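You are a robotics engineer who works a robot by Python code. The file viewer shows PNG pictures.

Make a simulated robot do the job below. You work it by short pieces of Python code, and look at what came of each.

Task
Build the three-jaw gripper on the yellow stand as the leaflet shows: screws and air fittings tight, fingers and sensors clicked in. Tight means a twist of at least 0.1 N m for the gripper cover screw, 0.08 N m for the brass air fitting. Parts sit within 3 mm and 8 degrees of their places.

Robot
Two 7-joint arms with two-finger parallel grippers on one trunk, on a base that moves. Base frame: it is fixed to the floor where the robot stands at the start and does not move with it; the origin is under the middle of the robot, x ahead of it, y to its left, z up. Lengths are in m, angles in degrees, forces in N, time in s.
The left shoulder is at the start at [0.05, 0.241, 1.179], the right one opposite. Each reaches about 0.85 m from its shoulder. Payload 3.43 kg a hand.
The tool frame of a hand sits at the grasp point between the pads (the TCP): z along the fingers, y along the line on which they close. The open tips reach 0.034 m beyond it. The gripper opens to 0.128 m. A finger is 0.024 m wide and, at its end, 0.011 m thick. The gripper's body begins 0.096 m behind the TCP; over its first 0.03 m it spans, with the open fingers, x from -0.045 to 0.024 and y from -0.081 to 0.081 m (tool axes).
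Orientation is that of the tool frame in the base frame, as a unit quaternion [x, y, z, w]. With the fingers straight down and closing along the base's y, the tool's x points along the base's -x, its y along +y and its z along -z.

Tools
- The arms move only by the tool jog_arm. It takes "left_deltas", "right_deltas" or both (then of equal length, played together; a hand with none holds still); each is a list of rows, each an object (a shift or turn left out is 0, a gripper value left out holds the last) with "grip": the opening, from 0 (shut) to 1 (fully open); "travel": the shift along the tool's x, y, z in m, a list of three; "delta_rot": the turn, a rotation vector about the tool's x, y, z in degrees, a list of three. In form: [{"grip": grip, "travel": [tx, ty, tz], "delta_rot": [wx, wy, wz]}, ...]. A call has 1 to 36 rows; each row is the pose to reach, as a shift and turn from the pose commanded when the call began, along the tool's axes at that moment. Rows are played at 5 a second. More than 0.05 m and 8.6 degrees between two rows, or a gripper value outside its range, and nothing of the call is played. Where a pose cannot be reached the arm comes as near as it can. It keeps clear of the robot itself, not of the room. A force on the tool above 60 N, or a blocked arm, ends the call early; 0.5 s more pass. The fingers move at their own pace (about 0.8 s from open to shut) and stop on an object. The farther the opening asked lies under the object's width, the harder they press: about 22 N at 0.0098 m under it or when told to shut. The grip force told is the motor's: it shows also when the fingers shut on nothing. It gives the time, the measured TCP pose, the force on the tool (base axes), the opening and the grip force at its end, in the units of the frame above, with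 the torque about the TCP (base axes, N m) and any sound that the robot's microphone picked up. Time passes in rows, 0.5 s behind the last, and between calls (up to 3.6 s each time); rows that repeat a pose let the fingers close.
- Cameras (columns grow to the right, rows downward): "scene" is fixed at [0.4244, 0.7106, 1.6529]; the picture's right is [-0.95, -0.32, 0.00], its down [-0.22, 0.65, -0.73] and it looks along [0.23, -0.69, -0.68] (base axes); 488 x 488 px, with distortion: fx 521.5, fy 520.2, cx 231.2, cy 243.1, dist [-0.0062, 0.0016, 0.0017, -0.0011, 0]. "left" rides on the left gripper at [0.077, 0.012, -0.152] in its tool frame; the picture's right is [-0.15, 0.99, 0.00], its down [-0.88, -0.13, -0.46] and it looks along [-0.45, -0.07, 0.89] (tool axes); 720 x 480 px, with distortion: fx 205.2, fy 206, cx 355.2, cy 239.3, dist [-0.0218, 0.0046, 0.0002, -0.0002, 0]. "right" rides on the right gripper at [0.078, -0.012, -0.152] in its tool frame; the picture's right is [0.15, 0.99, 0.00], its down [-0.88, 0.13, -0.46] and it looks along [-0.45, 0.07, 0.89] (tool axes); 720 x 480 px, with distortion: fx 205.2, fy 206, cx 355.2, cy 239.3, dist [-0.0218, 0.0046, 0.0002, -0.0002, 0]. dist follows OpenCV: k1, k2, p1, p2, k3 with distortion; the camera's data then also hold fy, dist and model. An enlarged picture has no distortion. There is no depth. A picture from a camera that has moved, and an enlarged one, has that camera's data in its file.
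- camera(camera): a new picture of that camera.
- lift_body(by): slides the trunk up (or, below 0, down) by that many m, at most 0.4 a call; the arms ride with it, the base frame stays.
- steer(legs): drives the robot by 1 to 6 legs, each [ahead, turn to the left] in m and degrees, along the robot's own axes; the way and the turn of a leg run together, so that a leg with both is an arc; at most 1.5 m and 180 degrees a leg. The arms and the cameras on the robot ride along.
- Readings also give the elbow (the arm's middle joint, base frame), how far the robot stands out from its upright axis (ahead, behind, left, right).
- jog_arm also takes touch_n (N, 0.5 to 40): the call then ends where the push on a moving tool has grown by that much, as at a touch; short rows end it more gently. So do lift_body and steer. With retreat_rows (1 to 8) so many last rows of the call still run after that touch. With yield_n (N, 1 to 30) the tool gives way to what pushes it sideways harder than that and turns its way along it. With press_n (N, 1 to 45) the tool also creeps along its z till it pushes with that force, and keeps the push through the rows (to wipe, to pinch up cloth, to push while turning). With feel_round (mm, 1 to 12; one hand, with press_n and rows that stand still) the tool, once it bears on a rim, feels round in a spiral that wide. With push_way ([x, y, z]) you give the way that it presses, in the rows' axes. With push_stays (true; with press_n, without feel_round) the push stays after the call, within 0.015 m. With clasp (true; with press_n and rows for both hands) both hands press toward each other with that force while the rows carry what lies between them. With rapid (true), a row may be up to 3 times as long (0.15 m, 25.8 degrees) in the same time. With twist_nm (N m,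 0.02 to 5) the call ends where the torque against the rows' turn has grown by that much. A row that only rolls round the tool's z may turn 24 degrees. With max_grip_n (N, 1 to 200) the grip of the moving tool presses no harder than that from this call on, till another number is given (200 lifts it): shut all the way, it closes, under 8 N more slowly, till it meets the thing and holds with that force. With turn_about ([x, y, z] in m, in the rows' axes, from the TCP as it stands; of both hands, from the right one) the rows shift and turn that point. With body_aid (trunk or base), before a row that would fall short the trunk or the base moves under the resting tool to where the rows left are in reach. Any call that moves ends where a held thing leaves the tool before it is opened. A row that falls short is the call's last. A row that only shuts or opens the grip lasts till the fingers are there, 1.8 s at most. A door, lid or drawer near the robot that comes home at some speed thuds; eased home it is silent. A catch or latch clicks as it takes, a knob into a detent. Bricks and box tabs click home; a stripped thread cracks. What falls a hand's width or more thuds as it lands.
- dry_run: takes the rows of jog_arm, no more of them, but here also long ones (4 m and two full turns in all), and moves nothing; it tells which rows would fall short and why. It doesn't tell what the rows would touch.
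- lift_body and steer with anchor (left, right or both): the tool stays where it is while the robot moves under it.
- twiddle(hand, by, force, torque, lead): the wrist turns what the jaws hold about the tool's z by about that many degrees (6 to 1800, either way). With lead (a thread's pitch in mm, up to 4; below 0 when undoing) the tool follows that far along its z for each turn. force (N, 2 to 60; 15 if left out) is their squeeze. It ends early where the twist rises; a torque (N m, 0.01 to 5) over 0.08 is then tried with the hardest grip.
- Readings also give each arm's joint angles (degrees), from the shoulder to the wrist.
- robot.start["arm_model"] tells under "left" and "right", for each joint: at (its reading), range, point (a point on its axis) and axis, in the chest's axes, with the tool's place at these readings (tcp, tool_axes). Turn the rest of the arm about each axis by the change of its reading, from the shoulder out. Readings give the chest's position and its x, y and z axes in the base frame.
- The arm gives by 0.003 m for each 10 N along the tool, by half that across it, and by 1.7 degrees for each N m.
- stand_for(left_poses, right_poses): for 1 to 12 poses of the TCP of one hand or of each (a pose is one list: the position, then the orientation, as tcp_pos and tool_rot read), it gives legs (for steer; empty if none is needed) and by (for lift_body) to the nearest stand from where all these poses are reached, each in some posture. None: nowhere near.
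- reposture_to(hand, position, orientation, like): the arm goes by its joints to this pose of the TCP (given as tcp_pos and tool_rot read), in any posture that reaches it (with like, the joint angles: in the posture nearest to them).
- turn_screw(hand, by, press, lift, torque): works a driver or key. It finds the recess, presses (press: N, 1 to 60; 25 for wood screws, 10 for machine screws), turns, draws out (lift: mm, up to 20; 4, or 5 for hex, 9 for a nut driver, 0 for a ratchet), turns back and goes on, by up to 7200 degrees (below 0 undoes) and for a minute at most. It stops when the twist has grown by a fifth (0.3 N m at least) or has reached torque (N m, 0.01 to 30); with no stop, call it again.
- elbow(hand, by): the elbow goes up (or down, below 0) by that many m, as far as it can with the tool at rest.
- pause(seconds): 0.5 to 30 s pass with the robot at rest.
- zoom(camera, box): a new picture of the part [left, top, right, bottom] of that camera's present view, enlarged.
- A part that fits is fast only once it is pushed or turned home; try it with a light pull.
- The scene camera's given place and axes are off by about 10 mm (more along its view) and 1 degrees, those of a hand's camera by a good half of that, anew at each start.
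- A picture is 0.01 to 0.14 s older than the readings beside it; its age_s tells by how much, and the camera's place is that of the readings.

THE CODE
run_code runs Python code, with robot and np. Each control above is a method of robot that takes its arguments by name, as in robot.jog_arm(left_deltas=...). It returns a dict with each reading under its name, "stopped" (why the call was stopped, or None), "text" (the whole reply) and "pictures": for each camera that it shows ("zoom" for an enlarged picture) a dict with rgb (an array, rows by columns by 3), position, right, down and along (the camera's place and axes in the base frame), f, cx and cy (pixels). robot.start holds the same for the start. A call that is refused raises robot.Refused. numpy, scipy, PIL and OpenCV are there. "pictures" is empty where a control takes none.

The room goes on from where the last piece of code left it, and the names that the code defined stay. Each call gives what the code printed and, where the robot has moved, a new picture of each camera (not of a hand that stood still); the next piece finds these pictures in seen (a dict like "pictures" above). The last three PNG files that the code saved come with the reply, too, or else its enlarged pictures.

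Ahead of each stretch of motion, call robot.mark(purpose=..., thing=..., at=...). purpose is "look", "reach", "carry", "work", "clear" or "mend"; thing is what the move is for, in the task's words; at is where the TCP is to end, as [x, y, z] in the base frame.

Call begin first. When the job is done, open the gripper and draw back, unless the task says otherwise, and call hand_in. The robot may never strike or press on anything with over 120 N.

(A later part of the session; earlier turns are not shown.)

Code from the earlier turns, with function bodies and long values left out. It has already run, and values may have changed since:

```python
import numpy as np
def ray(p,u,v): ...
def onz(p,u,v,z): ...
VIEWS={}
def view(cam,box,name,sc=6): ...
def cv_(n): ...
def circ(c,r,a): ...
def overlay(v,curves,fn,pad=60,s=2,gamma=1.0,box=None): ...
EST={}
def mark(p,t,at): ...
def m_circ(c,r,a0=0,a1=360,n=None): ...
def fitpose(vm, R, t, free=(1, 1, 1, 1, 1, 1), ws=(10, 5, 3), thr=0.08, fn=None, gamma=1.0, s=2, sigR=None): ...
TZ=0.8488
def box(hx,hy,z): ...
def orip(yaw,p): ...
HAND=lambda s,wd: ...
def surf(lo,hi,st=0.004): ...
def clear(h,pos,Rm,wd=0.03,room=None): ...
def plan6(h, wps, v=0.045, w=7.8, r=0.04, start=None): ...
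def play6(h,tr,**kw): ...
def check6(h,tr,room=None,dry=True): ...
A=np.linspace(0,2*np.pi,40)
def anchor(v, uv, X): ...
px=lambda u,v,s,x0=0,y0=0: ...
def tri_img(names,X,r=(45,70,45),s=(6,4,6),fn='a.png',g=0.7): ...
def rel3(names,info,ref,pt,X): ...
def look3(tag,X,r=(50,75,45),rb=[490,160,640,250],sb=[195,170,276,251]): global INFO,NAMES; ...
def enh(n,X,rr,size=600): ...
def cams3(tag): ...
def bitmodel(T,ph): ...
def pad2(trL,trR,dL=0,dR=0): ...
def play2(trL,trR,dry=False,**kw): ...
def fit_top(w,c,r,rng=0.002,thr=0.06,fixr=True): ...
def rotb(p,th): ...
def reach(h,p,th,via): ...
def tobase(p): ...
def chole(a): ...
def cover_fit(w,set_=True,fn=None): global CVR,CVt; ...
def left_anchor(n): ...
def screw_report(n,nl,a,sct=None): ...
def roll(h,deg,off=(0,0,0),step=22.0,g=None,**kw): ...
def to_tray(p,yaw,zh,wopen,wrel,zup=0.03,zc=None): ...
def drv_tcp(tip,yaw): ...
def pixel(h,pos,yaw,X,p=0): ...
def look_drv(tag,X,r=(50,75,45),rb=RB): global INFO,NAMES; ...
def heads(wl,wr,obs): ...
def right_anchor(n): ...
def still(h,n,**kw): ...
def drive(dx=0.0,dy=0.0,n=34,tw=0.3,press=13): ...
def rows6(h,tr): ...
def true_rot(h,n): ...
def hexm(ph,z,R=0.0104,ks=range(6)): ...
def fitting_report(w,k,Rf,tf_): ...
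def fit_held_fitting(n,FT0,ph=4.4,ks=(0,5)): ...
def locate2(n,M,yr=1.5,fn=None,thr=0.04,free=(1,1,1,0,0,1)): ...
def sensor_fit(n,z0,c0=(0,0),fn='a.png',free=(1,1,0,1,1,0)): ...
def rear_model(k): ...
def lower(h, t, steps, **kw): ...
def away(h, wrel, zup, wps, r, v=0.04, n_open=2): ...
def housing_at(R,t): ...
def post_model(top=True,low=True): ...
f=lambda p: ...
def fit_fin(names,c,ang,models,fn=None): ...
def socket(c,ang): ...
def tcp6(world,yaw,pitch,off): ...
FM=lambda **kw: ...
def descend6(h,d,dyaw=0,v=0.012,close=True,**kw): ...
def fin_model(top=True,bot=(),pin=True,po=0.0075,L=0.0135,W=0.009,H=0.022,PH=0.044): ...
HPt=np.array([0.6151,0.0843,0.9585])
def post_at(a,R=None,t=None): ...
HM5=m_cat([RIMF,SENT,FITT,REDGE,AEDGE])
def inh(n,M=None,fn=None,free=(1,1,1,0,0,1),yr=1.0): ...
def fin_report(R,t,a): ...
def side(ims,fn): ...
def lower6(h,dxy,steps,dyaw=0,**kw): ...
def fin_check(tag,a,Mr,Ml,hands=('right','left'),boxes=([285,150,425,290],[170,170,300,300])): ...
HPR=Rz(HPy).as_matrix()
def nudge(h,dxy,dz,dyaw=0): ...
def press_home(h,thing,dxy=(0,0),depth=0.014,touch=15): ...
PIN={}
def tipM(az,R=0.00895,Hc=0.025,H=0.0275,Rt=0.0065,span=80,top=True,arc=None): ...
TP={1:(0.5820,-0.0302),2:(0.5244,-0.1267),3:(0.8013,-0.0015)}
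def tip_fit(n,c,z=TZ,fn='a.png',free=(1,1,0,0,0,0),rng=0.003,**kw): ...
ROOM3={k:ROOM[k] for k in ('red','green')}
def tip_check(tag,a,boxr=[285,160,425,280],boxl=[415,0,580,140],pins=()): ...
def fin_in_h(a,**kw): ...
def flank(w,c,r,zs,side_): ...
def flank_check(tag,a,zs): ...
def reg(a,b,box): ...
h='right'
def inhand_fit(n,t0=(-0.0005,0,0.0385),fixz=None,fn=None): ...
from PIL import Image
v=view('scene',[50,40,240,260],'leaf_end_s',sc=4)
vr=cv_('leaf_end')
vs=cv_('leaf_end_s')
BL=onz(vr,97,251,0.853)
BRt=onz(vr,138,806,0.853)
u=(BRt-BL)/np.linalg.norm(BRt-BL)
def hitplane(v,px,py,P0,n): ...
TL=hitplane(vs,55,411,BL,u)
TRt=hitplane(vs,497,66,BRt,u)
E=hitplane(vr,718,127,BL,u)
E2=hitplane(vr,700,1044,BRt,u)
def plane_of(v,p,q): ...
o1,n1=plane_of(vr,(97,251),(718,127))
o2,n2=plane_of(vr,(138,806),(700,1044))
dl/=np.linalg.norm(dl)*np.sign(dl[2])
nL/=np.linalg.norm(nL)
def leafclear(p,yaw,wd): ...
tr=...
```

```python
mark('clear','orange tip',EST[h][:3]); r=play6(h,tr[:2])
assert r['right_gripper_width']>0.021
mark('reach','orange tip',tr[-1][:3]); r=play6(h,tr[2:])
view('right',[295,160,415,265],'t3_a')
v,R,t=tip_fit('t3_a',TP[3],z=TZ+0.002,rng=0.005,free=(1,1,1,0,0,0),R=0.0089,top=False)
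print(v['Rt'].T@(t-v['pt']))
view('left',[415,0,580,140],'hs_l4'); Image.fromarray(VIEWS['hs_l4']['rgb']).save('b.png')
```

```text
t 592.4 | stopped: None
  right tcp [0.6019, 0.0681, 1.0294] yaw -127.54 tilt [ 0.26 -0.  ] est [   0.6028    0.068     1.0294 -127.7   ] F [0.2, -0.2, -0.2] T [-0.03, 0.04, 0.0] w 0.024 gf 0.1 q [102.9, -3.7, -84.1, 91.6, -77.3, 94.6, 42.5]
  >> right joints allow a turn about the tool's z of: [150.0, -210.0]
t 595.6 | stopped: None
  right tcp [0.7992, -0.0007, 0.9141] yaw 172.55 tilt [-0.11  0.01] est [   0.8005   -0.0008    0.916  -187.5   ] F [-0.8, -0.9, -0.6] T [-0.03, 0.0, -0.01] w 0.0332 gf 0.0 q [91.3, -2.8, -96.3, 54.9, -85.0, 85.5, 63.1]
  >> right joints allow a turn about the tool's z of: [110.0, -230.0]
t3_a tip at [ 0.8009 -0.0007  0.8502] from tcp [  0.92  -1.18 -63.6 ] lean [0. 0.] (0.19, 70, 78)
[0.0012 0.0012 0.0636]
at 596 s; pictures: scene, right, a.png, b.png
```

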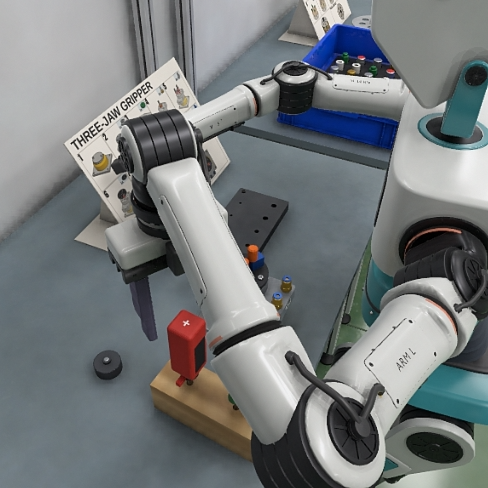

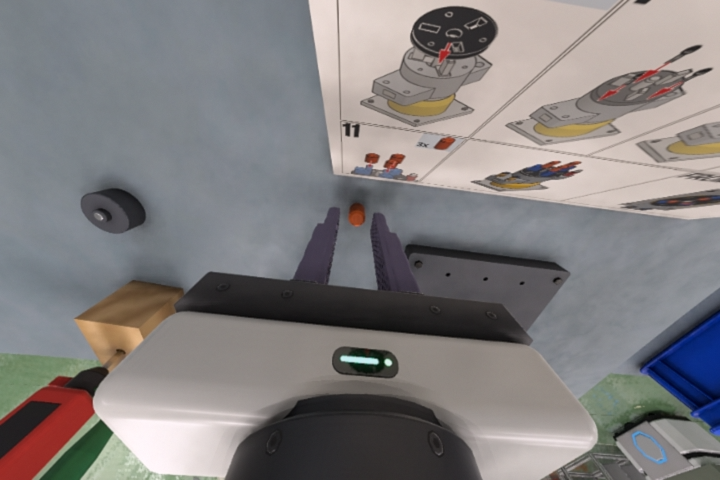

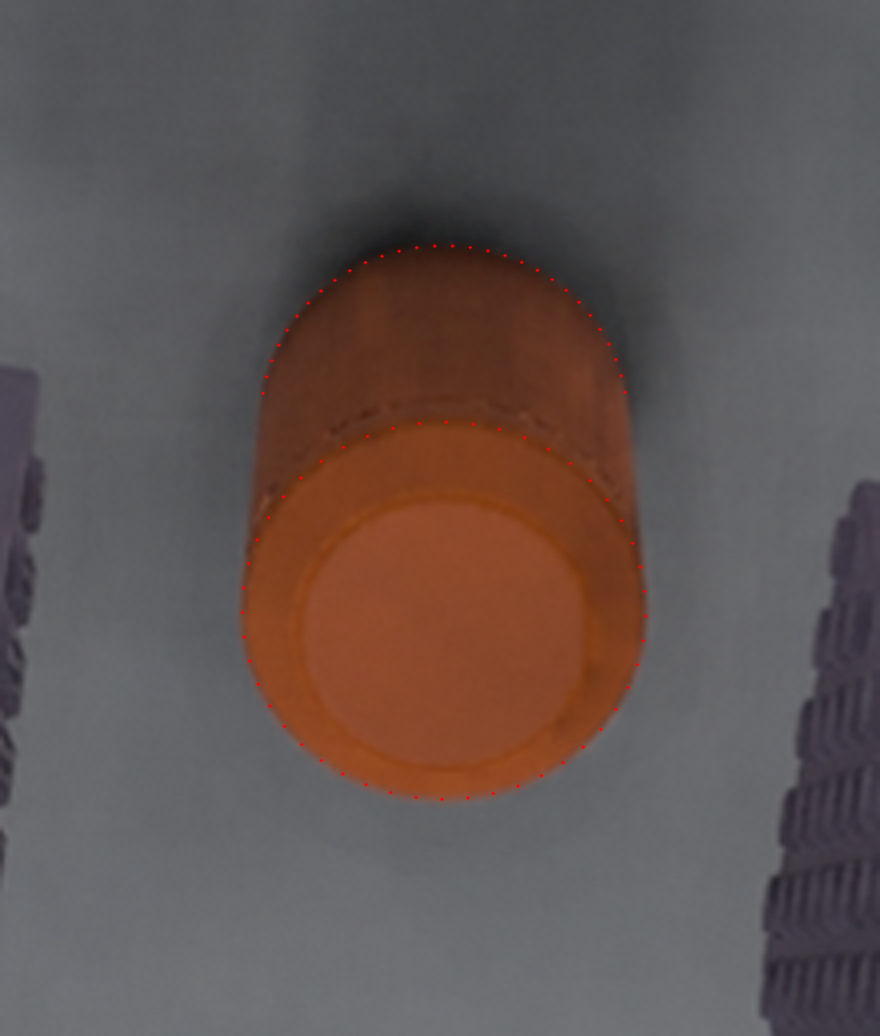

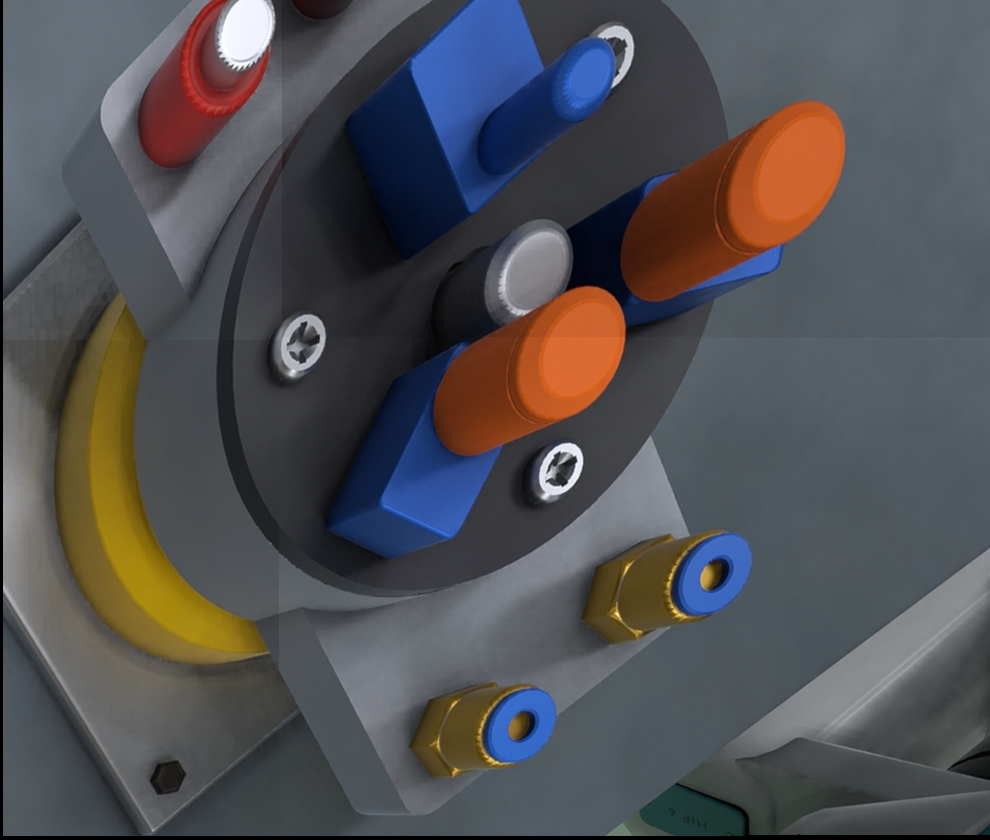

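```python
d=(0.0009,-0.0010,-0.0258)
mark('reach','orange tip',EST[h][:3]+d)
r=descend6(h,d)
view('right',[295,170,415,265],'t3g')
print(inhand_fit('t3g',fn='a.png'))
```

```text
t 597.3 | stopped: None
  right tcp [0.8008, -0.0012, 0.8899] yaw 172.55 tilt [-0.11  0.01] est [   0.8014   -0.0018    0.8902 -187.5   ] F [0.3, -0.5, -0.1] T [-0.03, 0.05, 0.01] w 0.0166 gf 22.5 q [89.0, -3.1, -97.5, 53.9, -86.3, 83.3, 62.5]
  >> right joints allow a turn about the tool's z of: [110.0, -230.0]
(array([-0.0006, -0.0002,  0.0382]), (0.13, 72, 80))
at 597 s; pictures: scene, right, a.png
```

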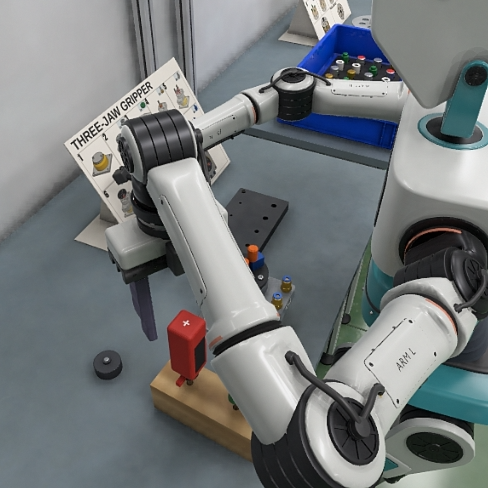

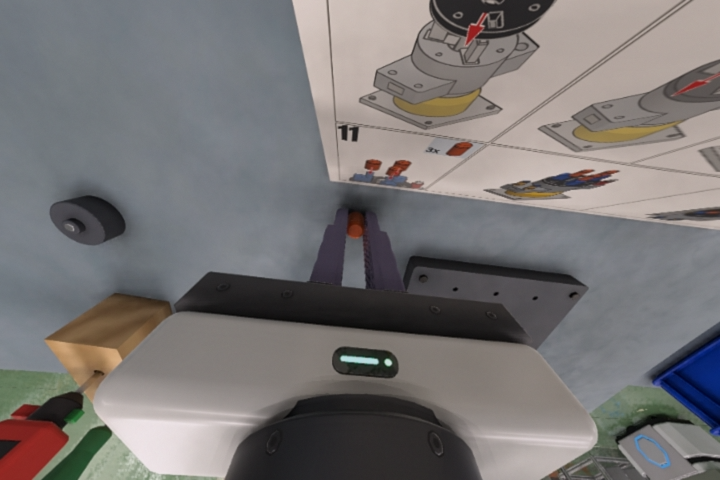

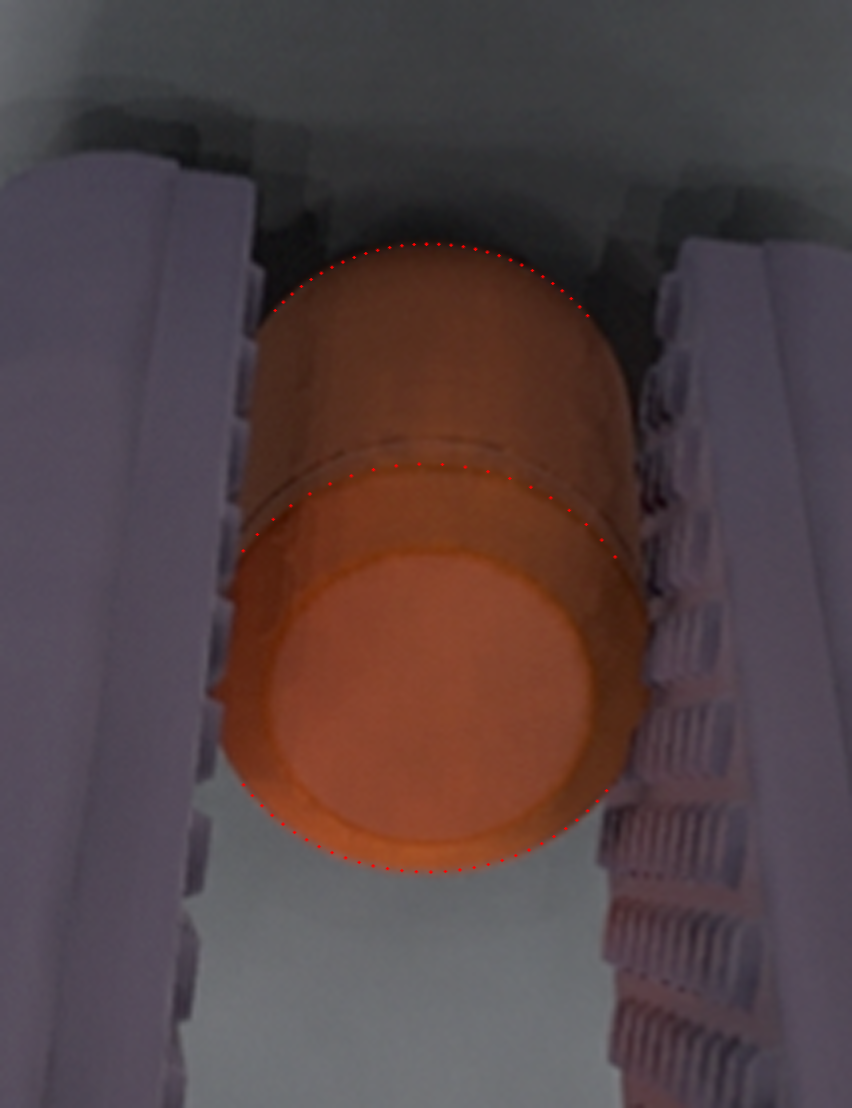

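```python
inT=np.array([-0.00065,-0.0001,0.0395]); yaw=-187.5
P=tcp6(PIN[180]+[0,0,0.005],yaw,0,inT); print(P)
e=EST[h]
wps=[(e[0],e[1],0.95,yaw,0,0),(0.74,0.03,1.07,yaw,0,0),(P[0],P[1],1.072,yaw,0,0),(P[0],P[1],P[2],yaw,0,0)]
tr=plan6(h,wps,v=0.04,r=[0.03,0.05,0.03])
for p in tr:
    c=clear(h,p[:3],orip(p[3],0).as_matrix(),0.018,ROOM3); k=sorted(c,key=c.get)[:3]
    print(p.round(3),{a:c[a] for a in k},leafclear(p[:3],p[3],0.018))
check6(h,tr,room=ROOM3); print(ROOM3['sens'])
for dz in (0.01,0.027):
    c=clear(h,P-[0,0,dz],orip(yaw,0).as_matrix(),0.024,ROOM3); print(dz,{k:c[k] for k in ('pin60','pin300','hous','fin60','fin180','fin300')})
```

```text
[0.6369 0.0809 1.0552]
[   0.801   -0.002    0.903 -187.5      0.       0.   ] {'tray': 56, 'sens': 79, 'hous': 108} 30
[   0.801   -0.002    0.929 -187.5      0.       0.   ] {'tray': 60, 'sens': 93, 'fin180': 117} 45
[   0.793    0.002    0.964 -187.5      0.       0.   ] {'tray': 81, 'sens': 97, 'plate': 125} 72
[   0.778    0.011    0.996 -187.5      0.       0.   ] {'sens': 80, 'tray': 108, 'hous': 111} 104
[   0.761    0.019    1.028 -187.5      0.       0.   ] {'sens': 67, 'hous': 97, 'fin180': 101} 136
[   0.74     0.03     1.055 -187.5      0.       0.   ] {'sens': 65, 'fin180': 83, 'hous': 89} 170
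[   0.71     0.045    1.069 -187.5      0.       0.   ] {'pin180': 64, 'fin180': 64, 'sens': 66} 204
[   0.677    0.061    1.071 -187.5      0.       0.   ] {'pin180': 36, 'fin180': 49, 'pin60': 56} 233
[   0.654    0.073    1.071 -187.5      0.       0.   ] {'pin180': 26, 'pin300': 34, 'pin60': 35} 253
[   0.639    0.08     1.068 -187.5      0.       0.   ] {'pin60': 21, 'pin300': 21, 'pin180': 22} 264
[   0.637    0.081    1.06  -187.5      0.       0.   ] {'pin300': 13, 'pin60': 14, 'pin180': 14} 262
[   0.637    0.081    1.056 -187.5      0.       0.   ] {'pin180': 11, 'pin300': 11, 'pin60': 12} 259
[   0.637    0.081    1.055 -187.5      0.       0.   ] {'pin180': 10, 'pin300': 11, 'pin60': 12} 259
13 rows, clearance {'red': 147, 'green': 187, 'hous': 54, 'air': 73, 'pin60': 12, 'fin60': 33, 'pin180': 10, 'fin180': 32, 'pin300': 11, 'fin300': 33, 'sens': 55, 'plate': 114, 'tray': 60}
every row is in reach
((np.float64(0.6805048911811792), np.float64(0.07545691176239273)), -7.7, (0.013, 0.03), (0.91, 0.969))
0.01 {'pin60': 10, 'pin300': 10, 'hous': 44, 'fin60': 24, 'fin180': 22, 'fin300': 24}
0.027 {'pin60': 10, 'pin300': 10, 'hous': 27, 'fin60': 11, 'fin180': 5, 'fin300': 11}
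at 597 s; pictures: scene
```

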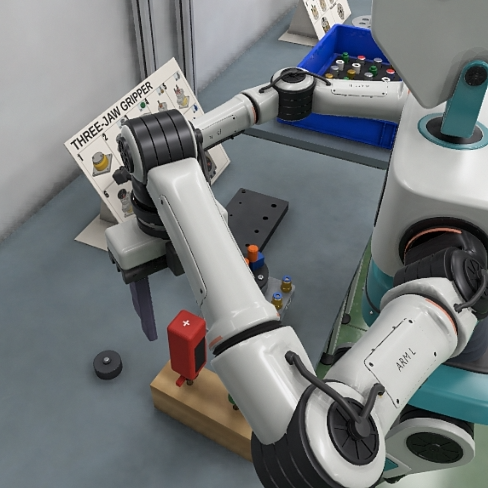

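```python
mark('carry','orange tip',P)
r=play6(h,tr)
BR3=[290,140,430,295]
wr,wl,R3,t3=tip_check('t3_c',180,boxr=BR3,pins=())
print(inhand_fit('t3_c'))
overlay(wr,[HM5[0]@HPR.T+HPt]+[circ(PIN[60]+[0,0,0.006],0.0065,A),circ(PIN[300]+[0,0,0.0055],0.0065,A),circ(PIN[180],0.005,A),circ(PIN[180]-[0,0,0.022],0.005,A)],'b.png',s=2,gamma=0.8);
```

```text
t 600.2 | stopped: None
  right tcp [0.6376, 0.0811, 1.0546] yaw 172.66 tilt [-0.11  0.01] est [   0.6369    0.0809    1.0552 -187.5   ] F [0.1, -0.2, 0.1] T [0.02, 0.0, -0.02] w 0.0166 gf 22.0 q [107.2, -6.5, -85.6, 80.1, -73.5, 95.0, 93.7]
  >> right joints allow a turn about the tool's z of: [80.0, -260.0]
t3_c housing at [-0.24  0.12  0.23] yaw 172.29 (0.36, 242, 443)
t3_co housing at [-0.77  0.1   1.32] yaw 172.33 (0.22, 276, 443)
in-hand: tip - pin [0.06 0.38 4.08] lean [ 0.09 -0.1 ]
refit:   tip - pin [-0.37  0.45  4.08] lean [-0.83 -0.38] (0.46, 89, 104)
(array([-0.0004, -0.0002,  0.0376]), (0.27, 68, 80))
at 600 s; pictures: scene, right, a.png, b.png
```

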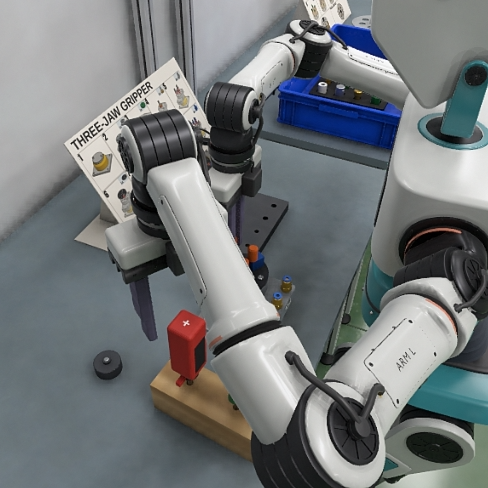

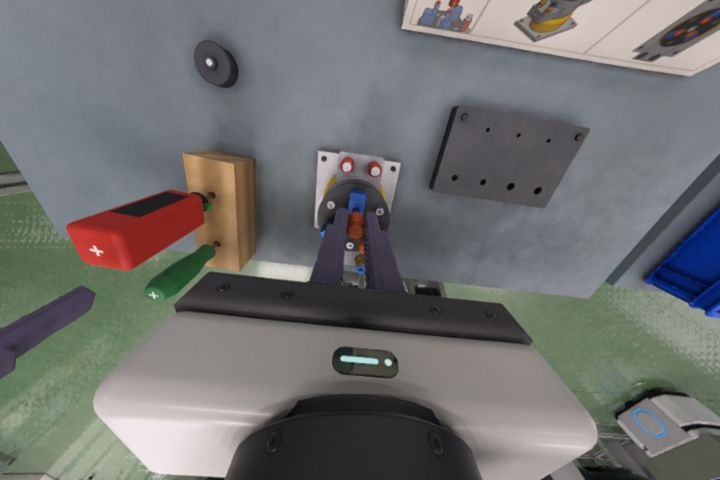

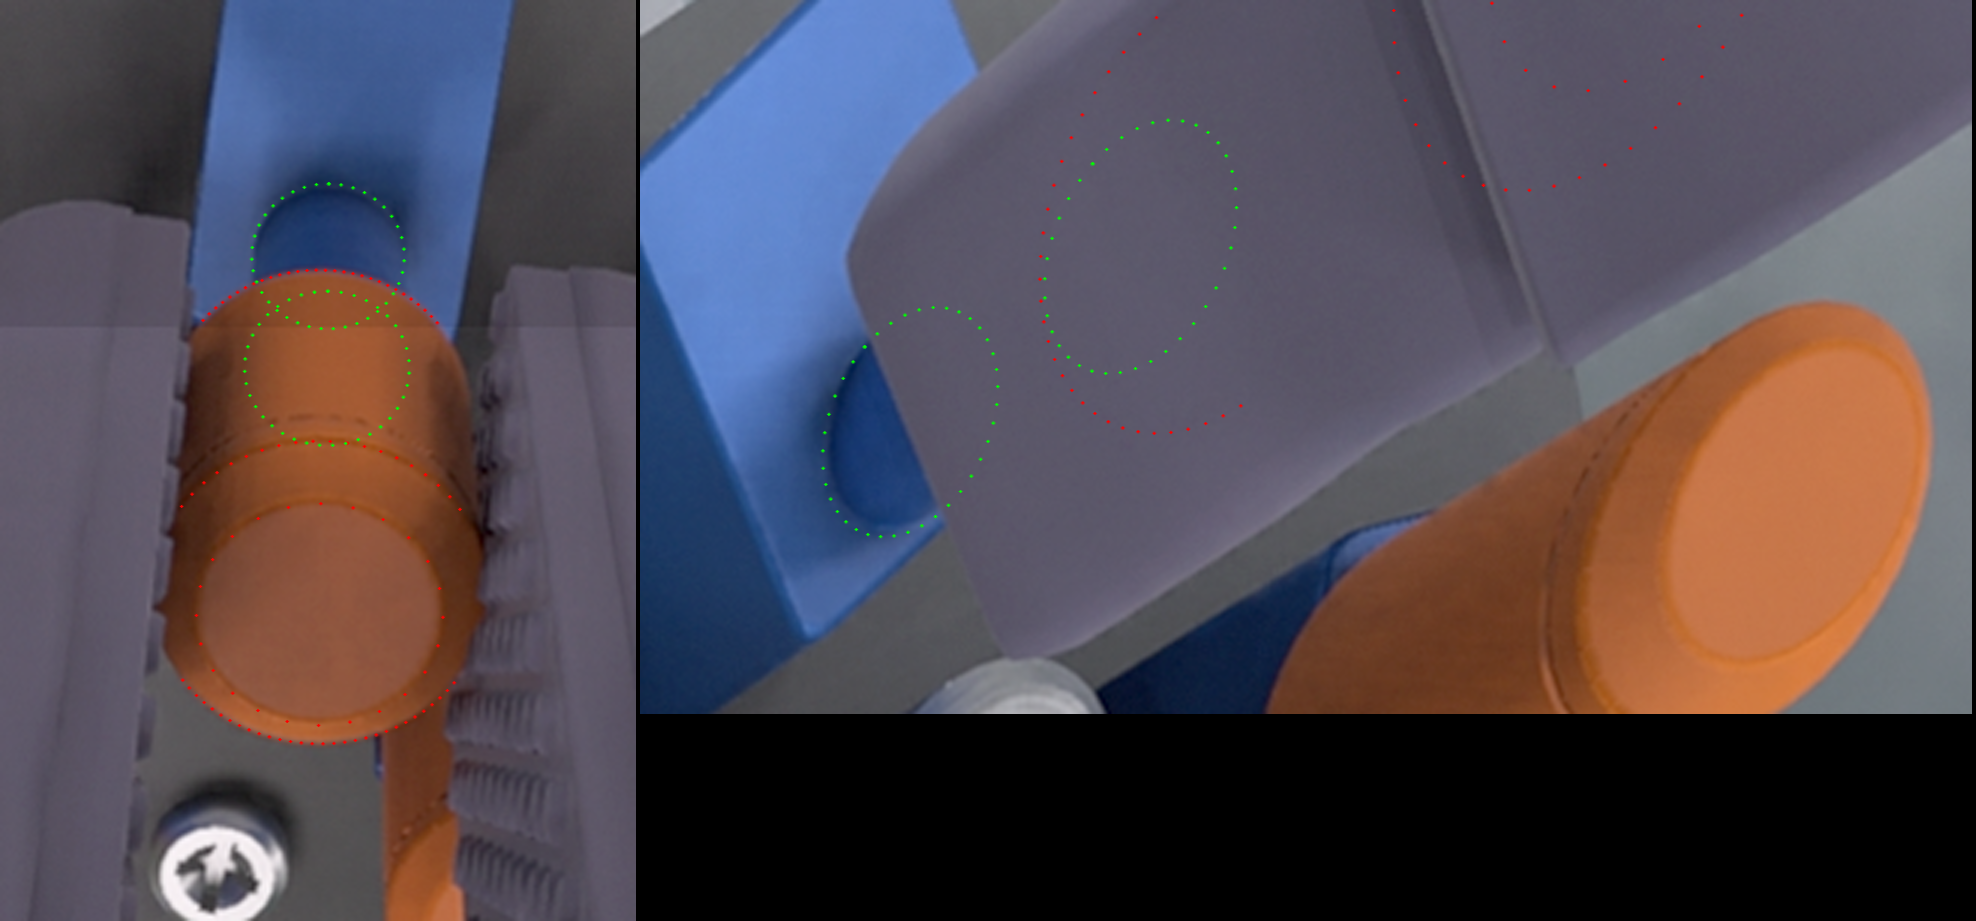

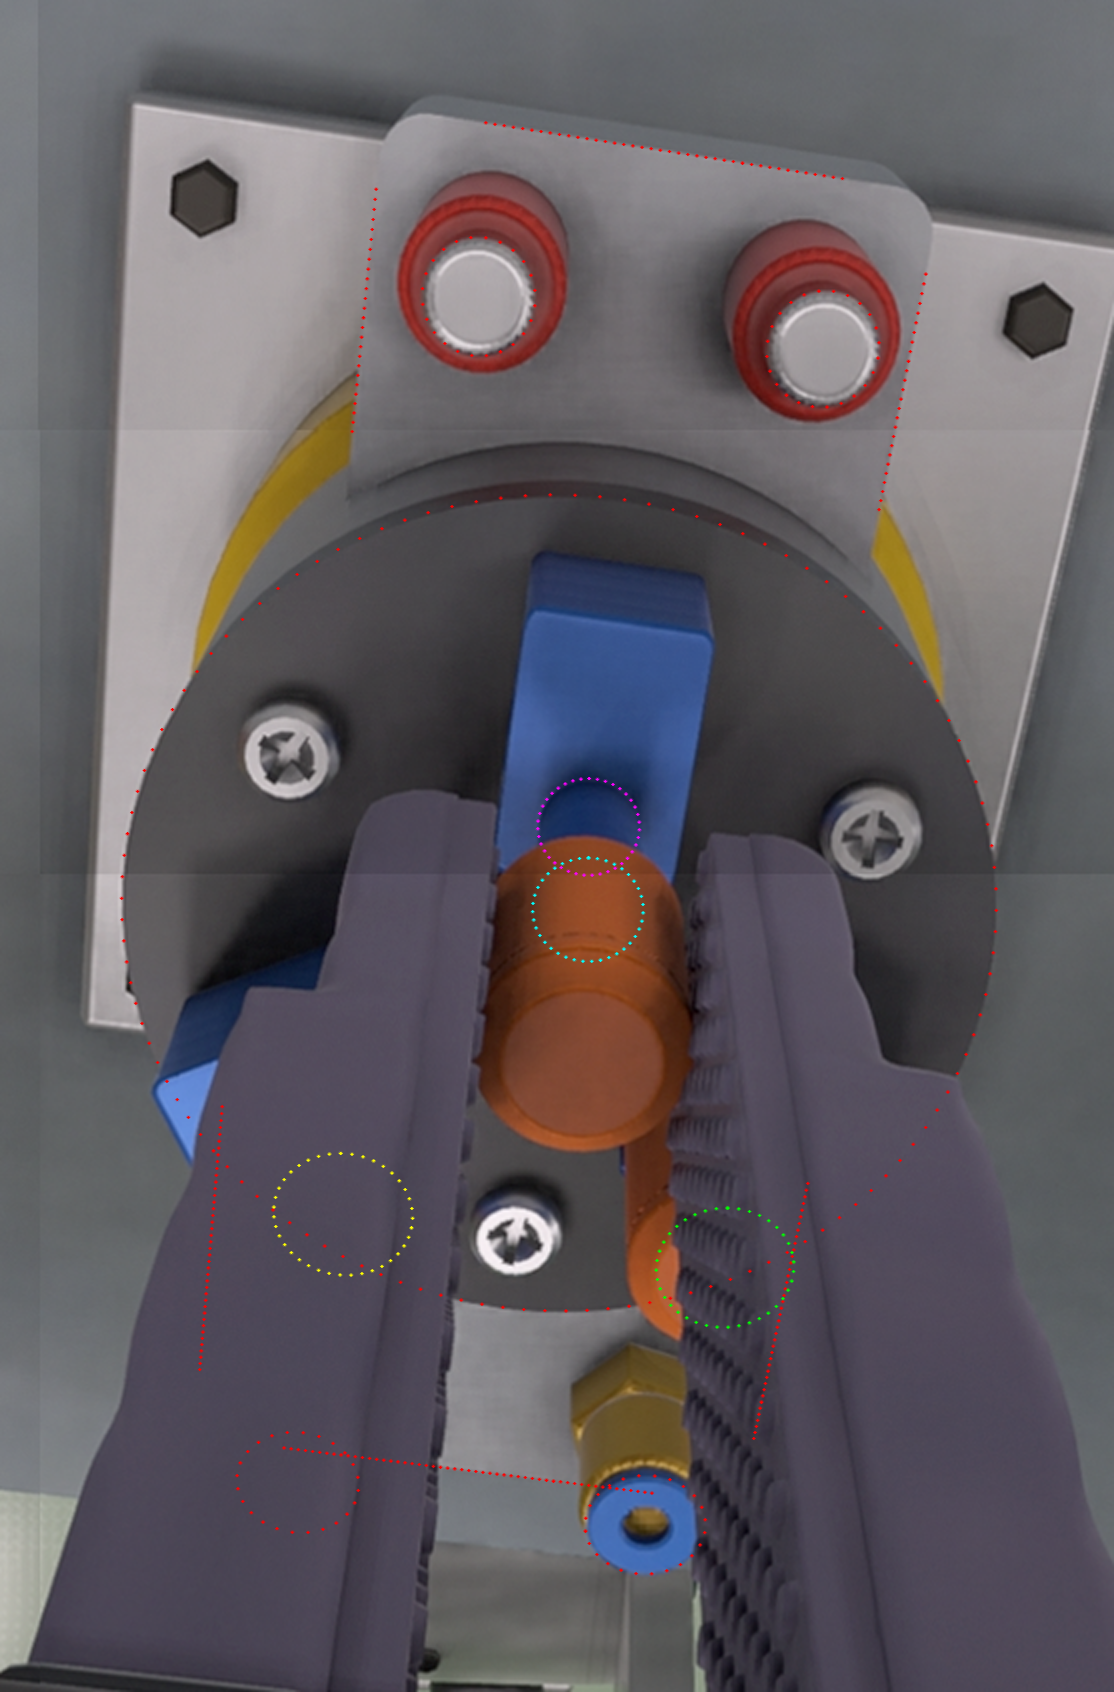

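```python
mark('carry','orange tip',EST[h][:3]+[-0.0001,-0.0003,-0.003])
r=nudge(h,(-0.0001,-0.0003),0.003)
wr,wl,R3,t3=tip_check('t3_d',180,boxr=BR3,pins=())
```

```text
t 601.3 | stopped: None
  right tcp [0.638, 0.0816, 1.0511] yaw 172.55 tilt [-0.11  0.01] est [   0.6368    0.0806    1.0522 -187.5   ] F [-0.5, -0.4, -0.7] T [-0.01, 0.01, 0.01] w 0.0166 gf 22.2 q [106.9, -6.5, -85.9, 80.3, -73.7, 94.7, 93.8]
  >> right joints allow a turn about the tool's z of: [80.0, -260.0]
t3_d housing at [ 0.55  0.85 -0.13] yaw 172.27 (0.38, 235, 443)
t3_do housing at [-0.78  0.12  1.27] yaw 172.33 (0.22, 277, 443)
in-hand: tip - pin [0.04 0.18 0.85] lean [0.1  0.04]
refit:   tip - pin [-0.39  0.27  0.85] lean [-0.75 -0.32] (0.43, 90, 104)
at 601 s; pictures: scene, right, a.png
```

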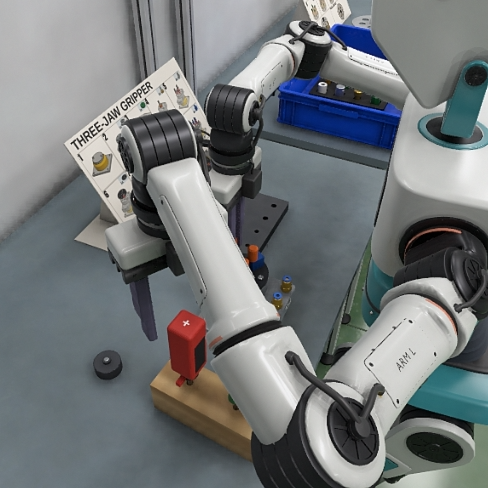

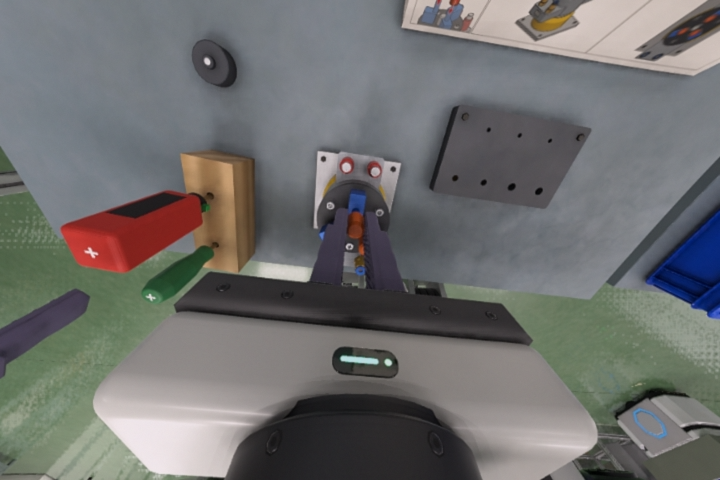

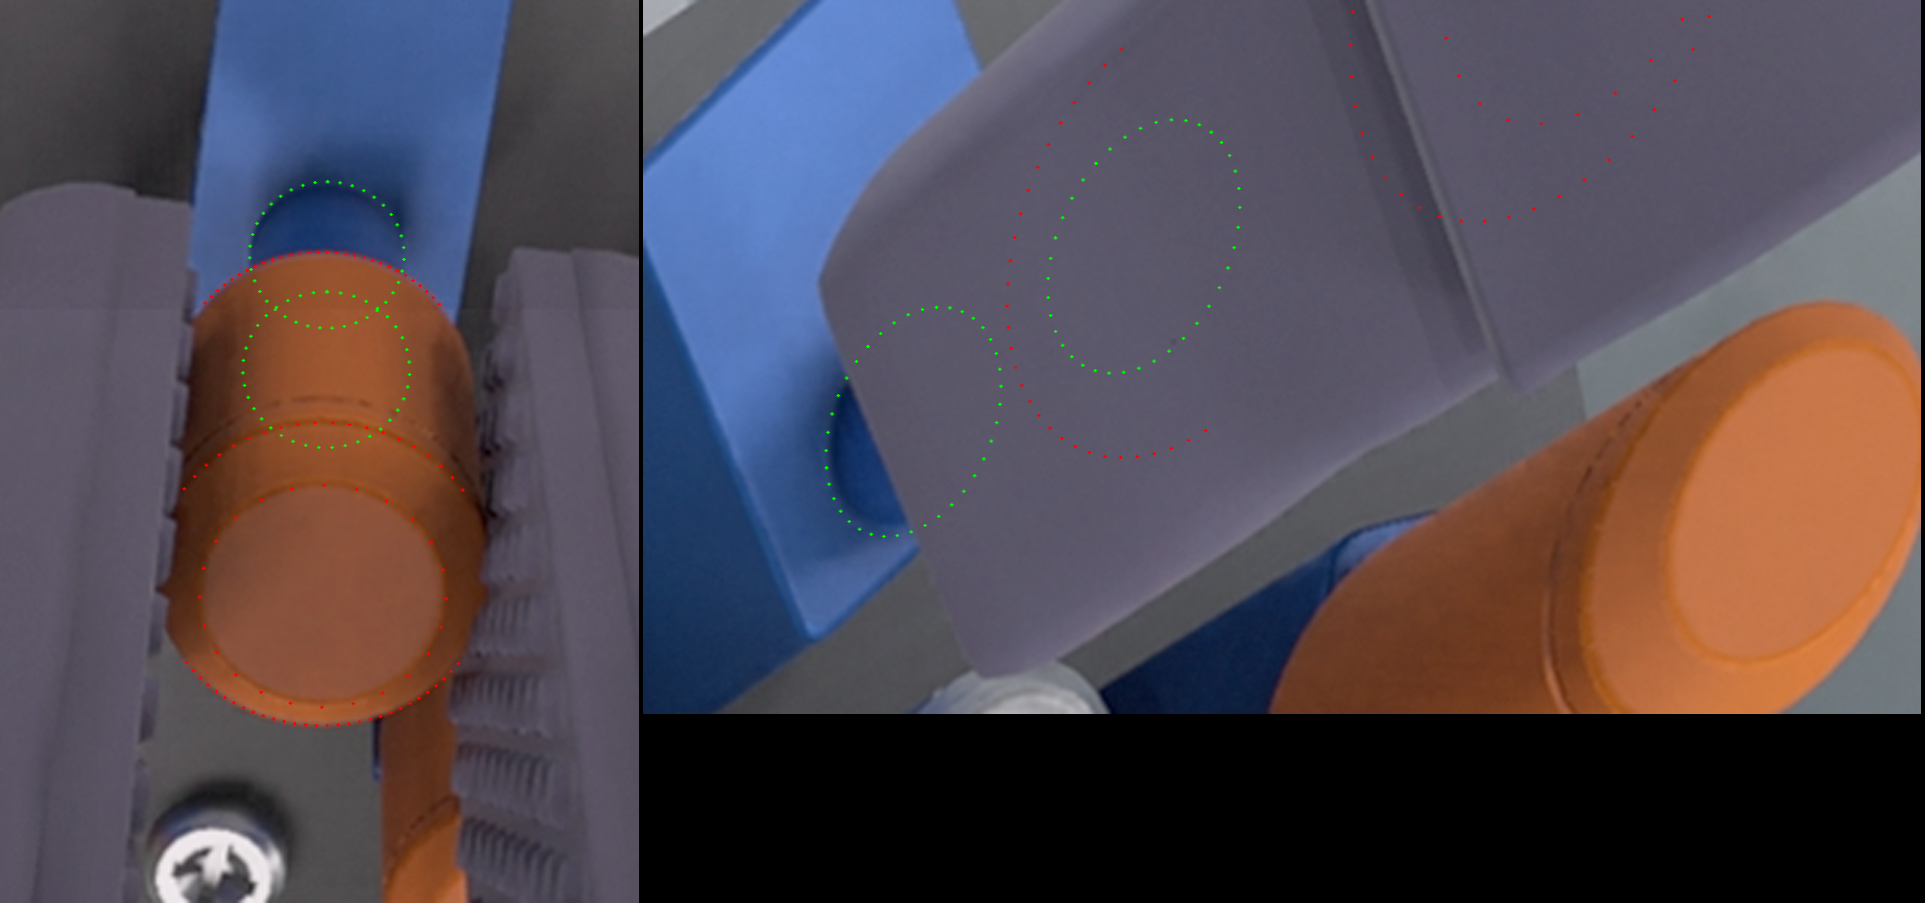

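```python
mark('carry','orange tip',EST[h][:3]+[0,0,-0.0195])
z0=EST[h][2]
r=lower6(h,(0.0,-0.0001),[0.0008,0.0018,0.003,0.0045,0.0065,0.009,0.012,0.015,0.018,0.0195],touch_n=6)
print(EST[h][2]-z0)
if not r['stopped']:
    r=press_home(h,'orange tip',(0,0),depth=0.013,touch=14); print(EST[h][2]-z0)
wr,wl,R3,t3=tip_check('t3_e',180,boxr=[285,135,435,300],pins=())
```

```text
t 603.0 | stopped: stopped in row 6 (right hand): the force on the tool changed by as much as was asked; the commanded pose now lies on the row's line, as far along as the tool got
  right tcp [0.6365, 0.0814, 1.0485] yaw 172.55 tilt [-0.11  0.01] est [   0.6368    0.0805    1.0485 -187.5   ] F [0.4, -1.0, -0.7] T [0.02, -0.03, 0.01] w 0.0166 gf 21.9 q [106.7, -6.2, -86.1, 80.7, -73.9, 94.5, 93.9]
  >> right joints allow a turn about the tool's z of: [80.0, -260.0]
  >> stopped in row 6 (right hand): the force on the tool changed by as much as was asked; the commanded pose now lies on the row's line, as far along as the tool got
-0.003708681135225378
t3_e housing at [0.15 1.53 0.43] yaw 172.23 (0.33, 238, 443)
t3_eo housing at [-0.95  0.05  1.47] yaw 172.34 (0.21, 269, 443)
in-hand: tip - pin [-0.12 -0.71 -1.98] lean [ 0.08 -0.17]
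refit:   tip - pin [-0.52 -0.64 -1.98] lean [-0.96 -0.51] (0.4, 91, 104)
at 603 s; pictures: scene, a.png
```

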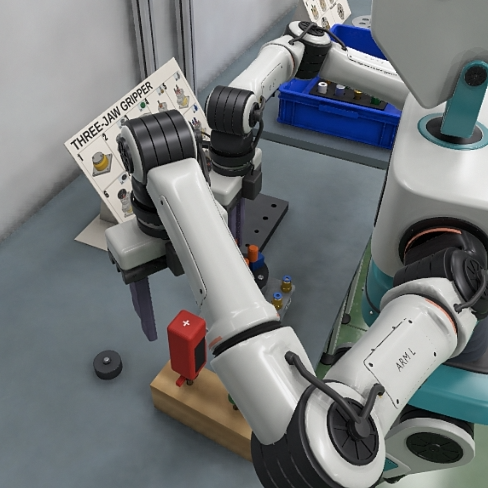

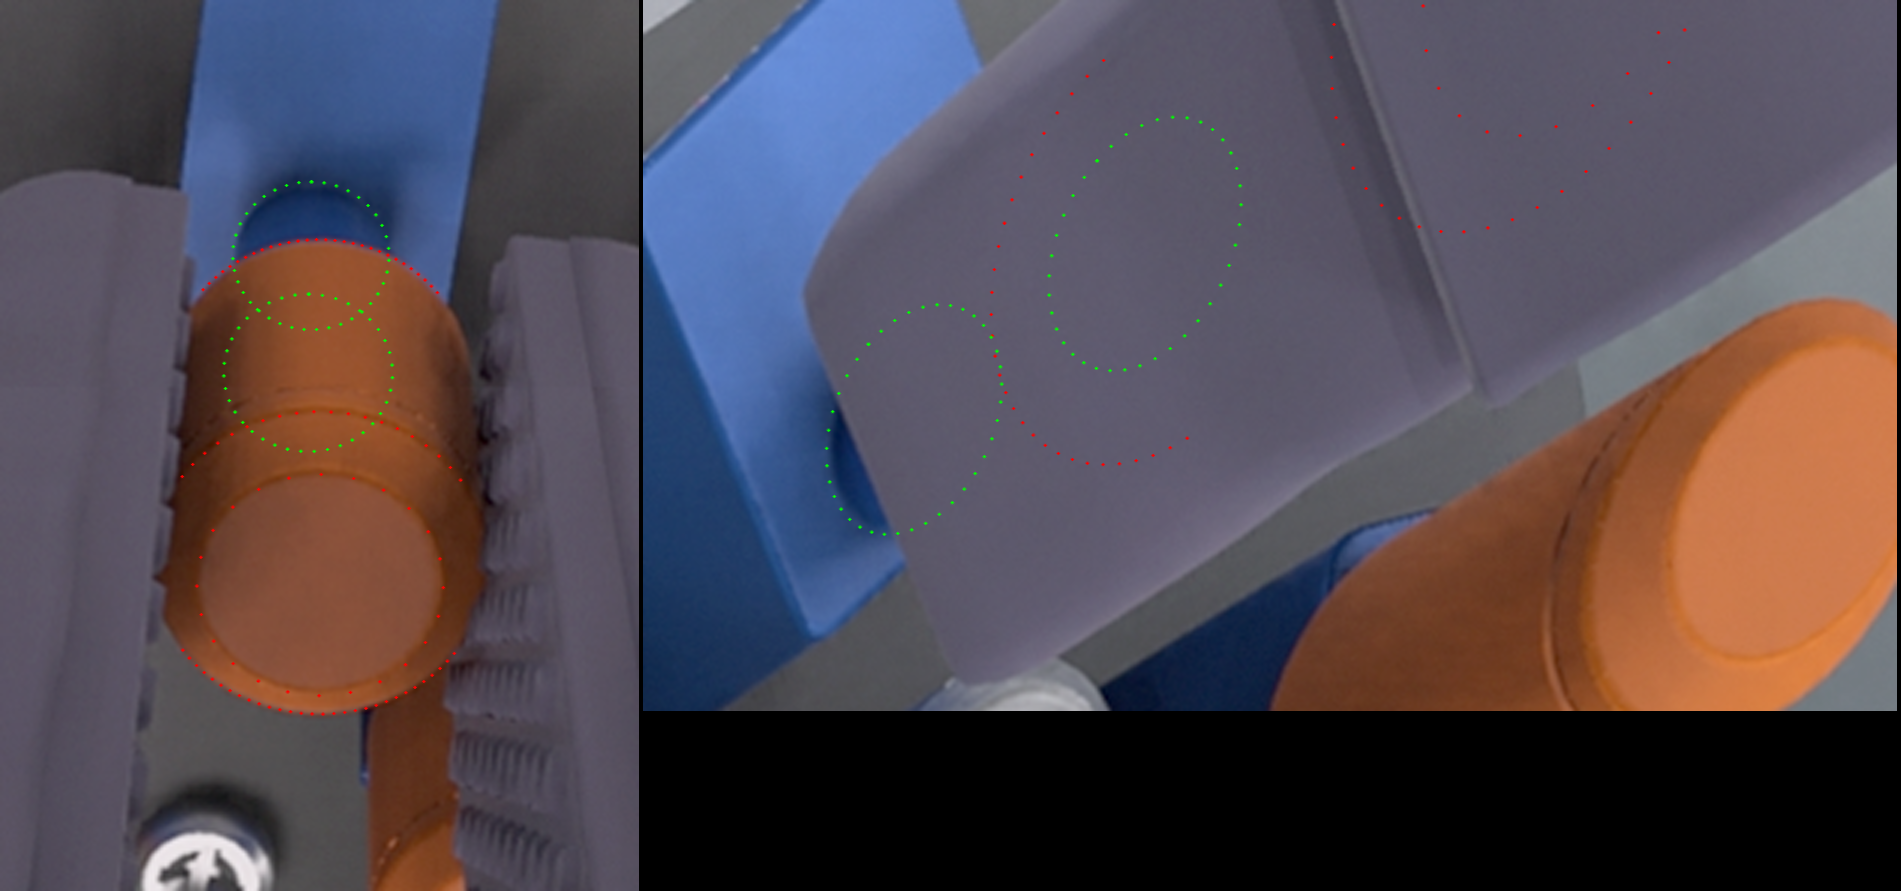

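```python
mark('mend','orange tip',EST[h][:3]+[0.0001,0.0006,0])
r=nudge(h,(0.0001,0.0006),0.0)
wr,wl,R3,t3=tip_check('t3_f',180,boxr=[285,135,435,300],pins=())
print(inhand_fit('t3_f'))
for n in ('t1_c','t1_d','t1_e','t2_h','t2_j','hs_l4'):
    w=inh(n); M=m_circ((0,0,0),0.0032,n=30)
    R_,t_,q=fitpose([(w,M)],np.eye(3),PIN[180].copy(),free=(1,1,0,0,0,0),ws=(4,3),thr=0.02); print(n,((t_-PIN[180])*1000).round(2),q)
```

```text
t 603.9 | stopped: None
  right tcp [0.6365, 0.0814, 1.0485] yaw 172.66 tilt [-0.11  0.01] est [   0.6369    0.0811    1.0485 -187.5   ] F [-0.1, 0.9, -0.3] T [-0.04, -0.02, 0.03] w 0.0166 gf 21.9 q [106.7, -6.3, -86.1, 80.8, -73.9, 94.4, 93.9]
  >> right joints allow a turn about the tool's z of: [80.0, -260.0]
t3_f housing at [0.24 1.57 0.43] yaw 172.24 (0.36, 230, 443)
t3_fo housing at [-0.81  0.13  1.3 ] yaw 172.33 (0.23, 272, 443)
in-hand: tip - pin [-0.21 -0.69 -1.98] lean [ 0.08 -0.18]
refit:   tip - pin [-0.61 -0.59 -1.98] lean [-0.92 -0.62] (0.4, 91, 104)
(array([-0.0003, -0.0001,  0.0374]), (0.26, 67, 80))
t1_c housing at [-0.24  0.13  0.84] yaw 172.33 (0.32, 339, 443)
t1_c [-0.22 -0.09  0.  ] (0.49, 27, 30)
t1_d housing at [0.21 0.5  1.43] yaw 172.32 (0.37, 325, 443)
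t1_d [-0.33  0.06  0.  ] (0.48, 28, 30)
t1_e housing at [0.08 0.85 0.25] yaw 172.27 (0.3, 312, 443)
t1_e [-0.05 -0.05  0.  ] (0.45, 23, 30)
t2_h housing at [-0.36  0.56  1.81] yaw 172.36 (0.28, 229, 443)
t2_h [-0.16 -0.07  0.  ] (0.86, 26, 30)
t2_j housing at [-0.62  0.86  1.46] yaw 172.34 (0.31, 230, 443)
t2_j [-0.14 -0.22  0.  ] (0.92, 22, 30)
hs_l4 housing at [-0.8   0.15  1.16] yaw 172.35 (0.21, 277, 443)
hs_l4 [ 0.01 -0.06  0.  ] (0.3, 22, 30)
at 604 s; pictures: scene, a.png
```

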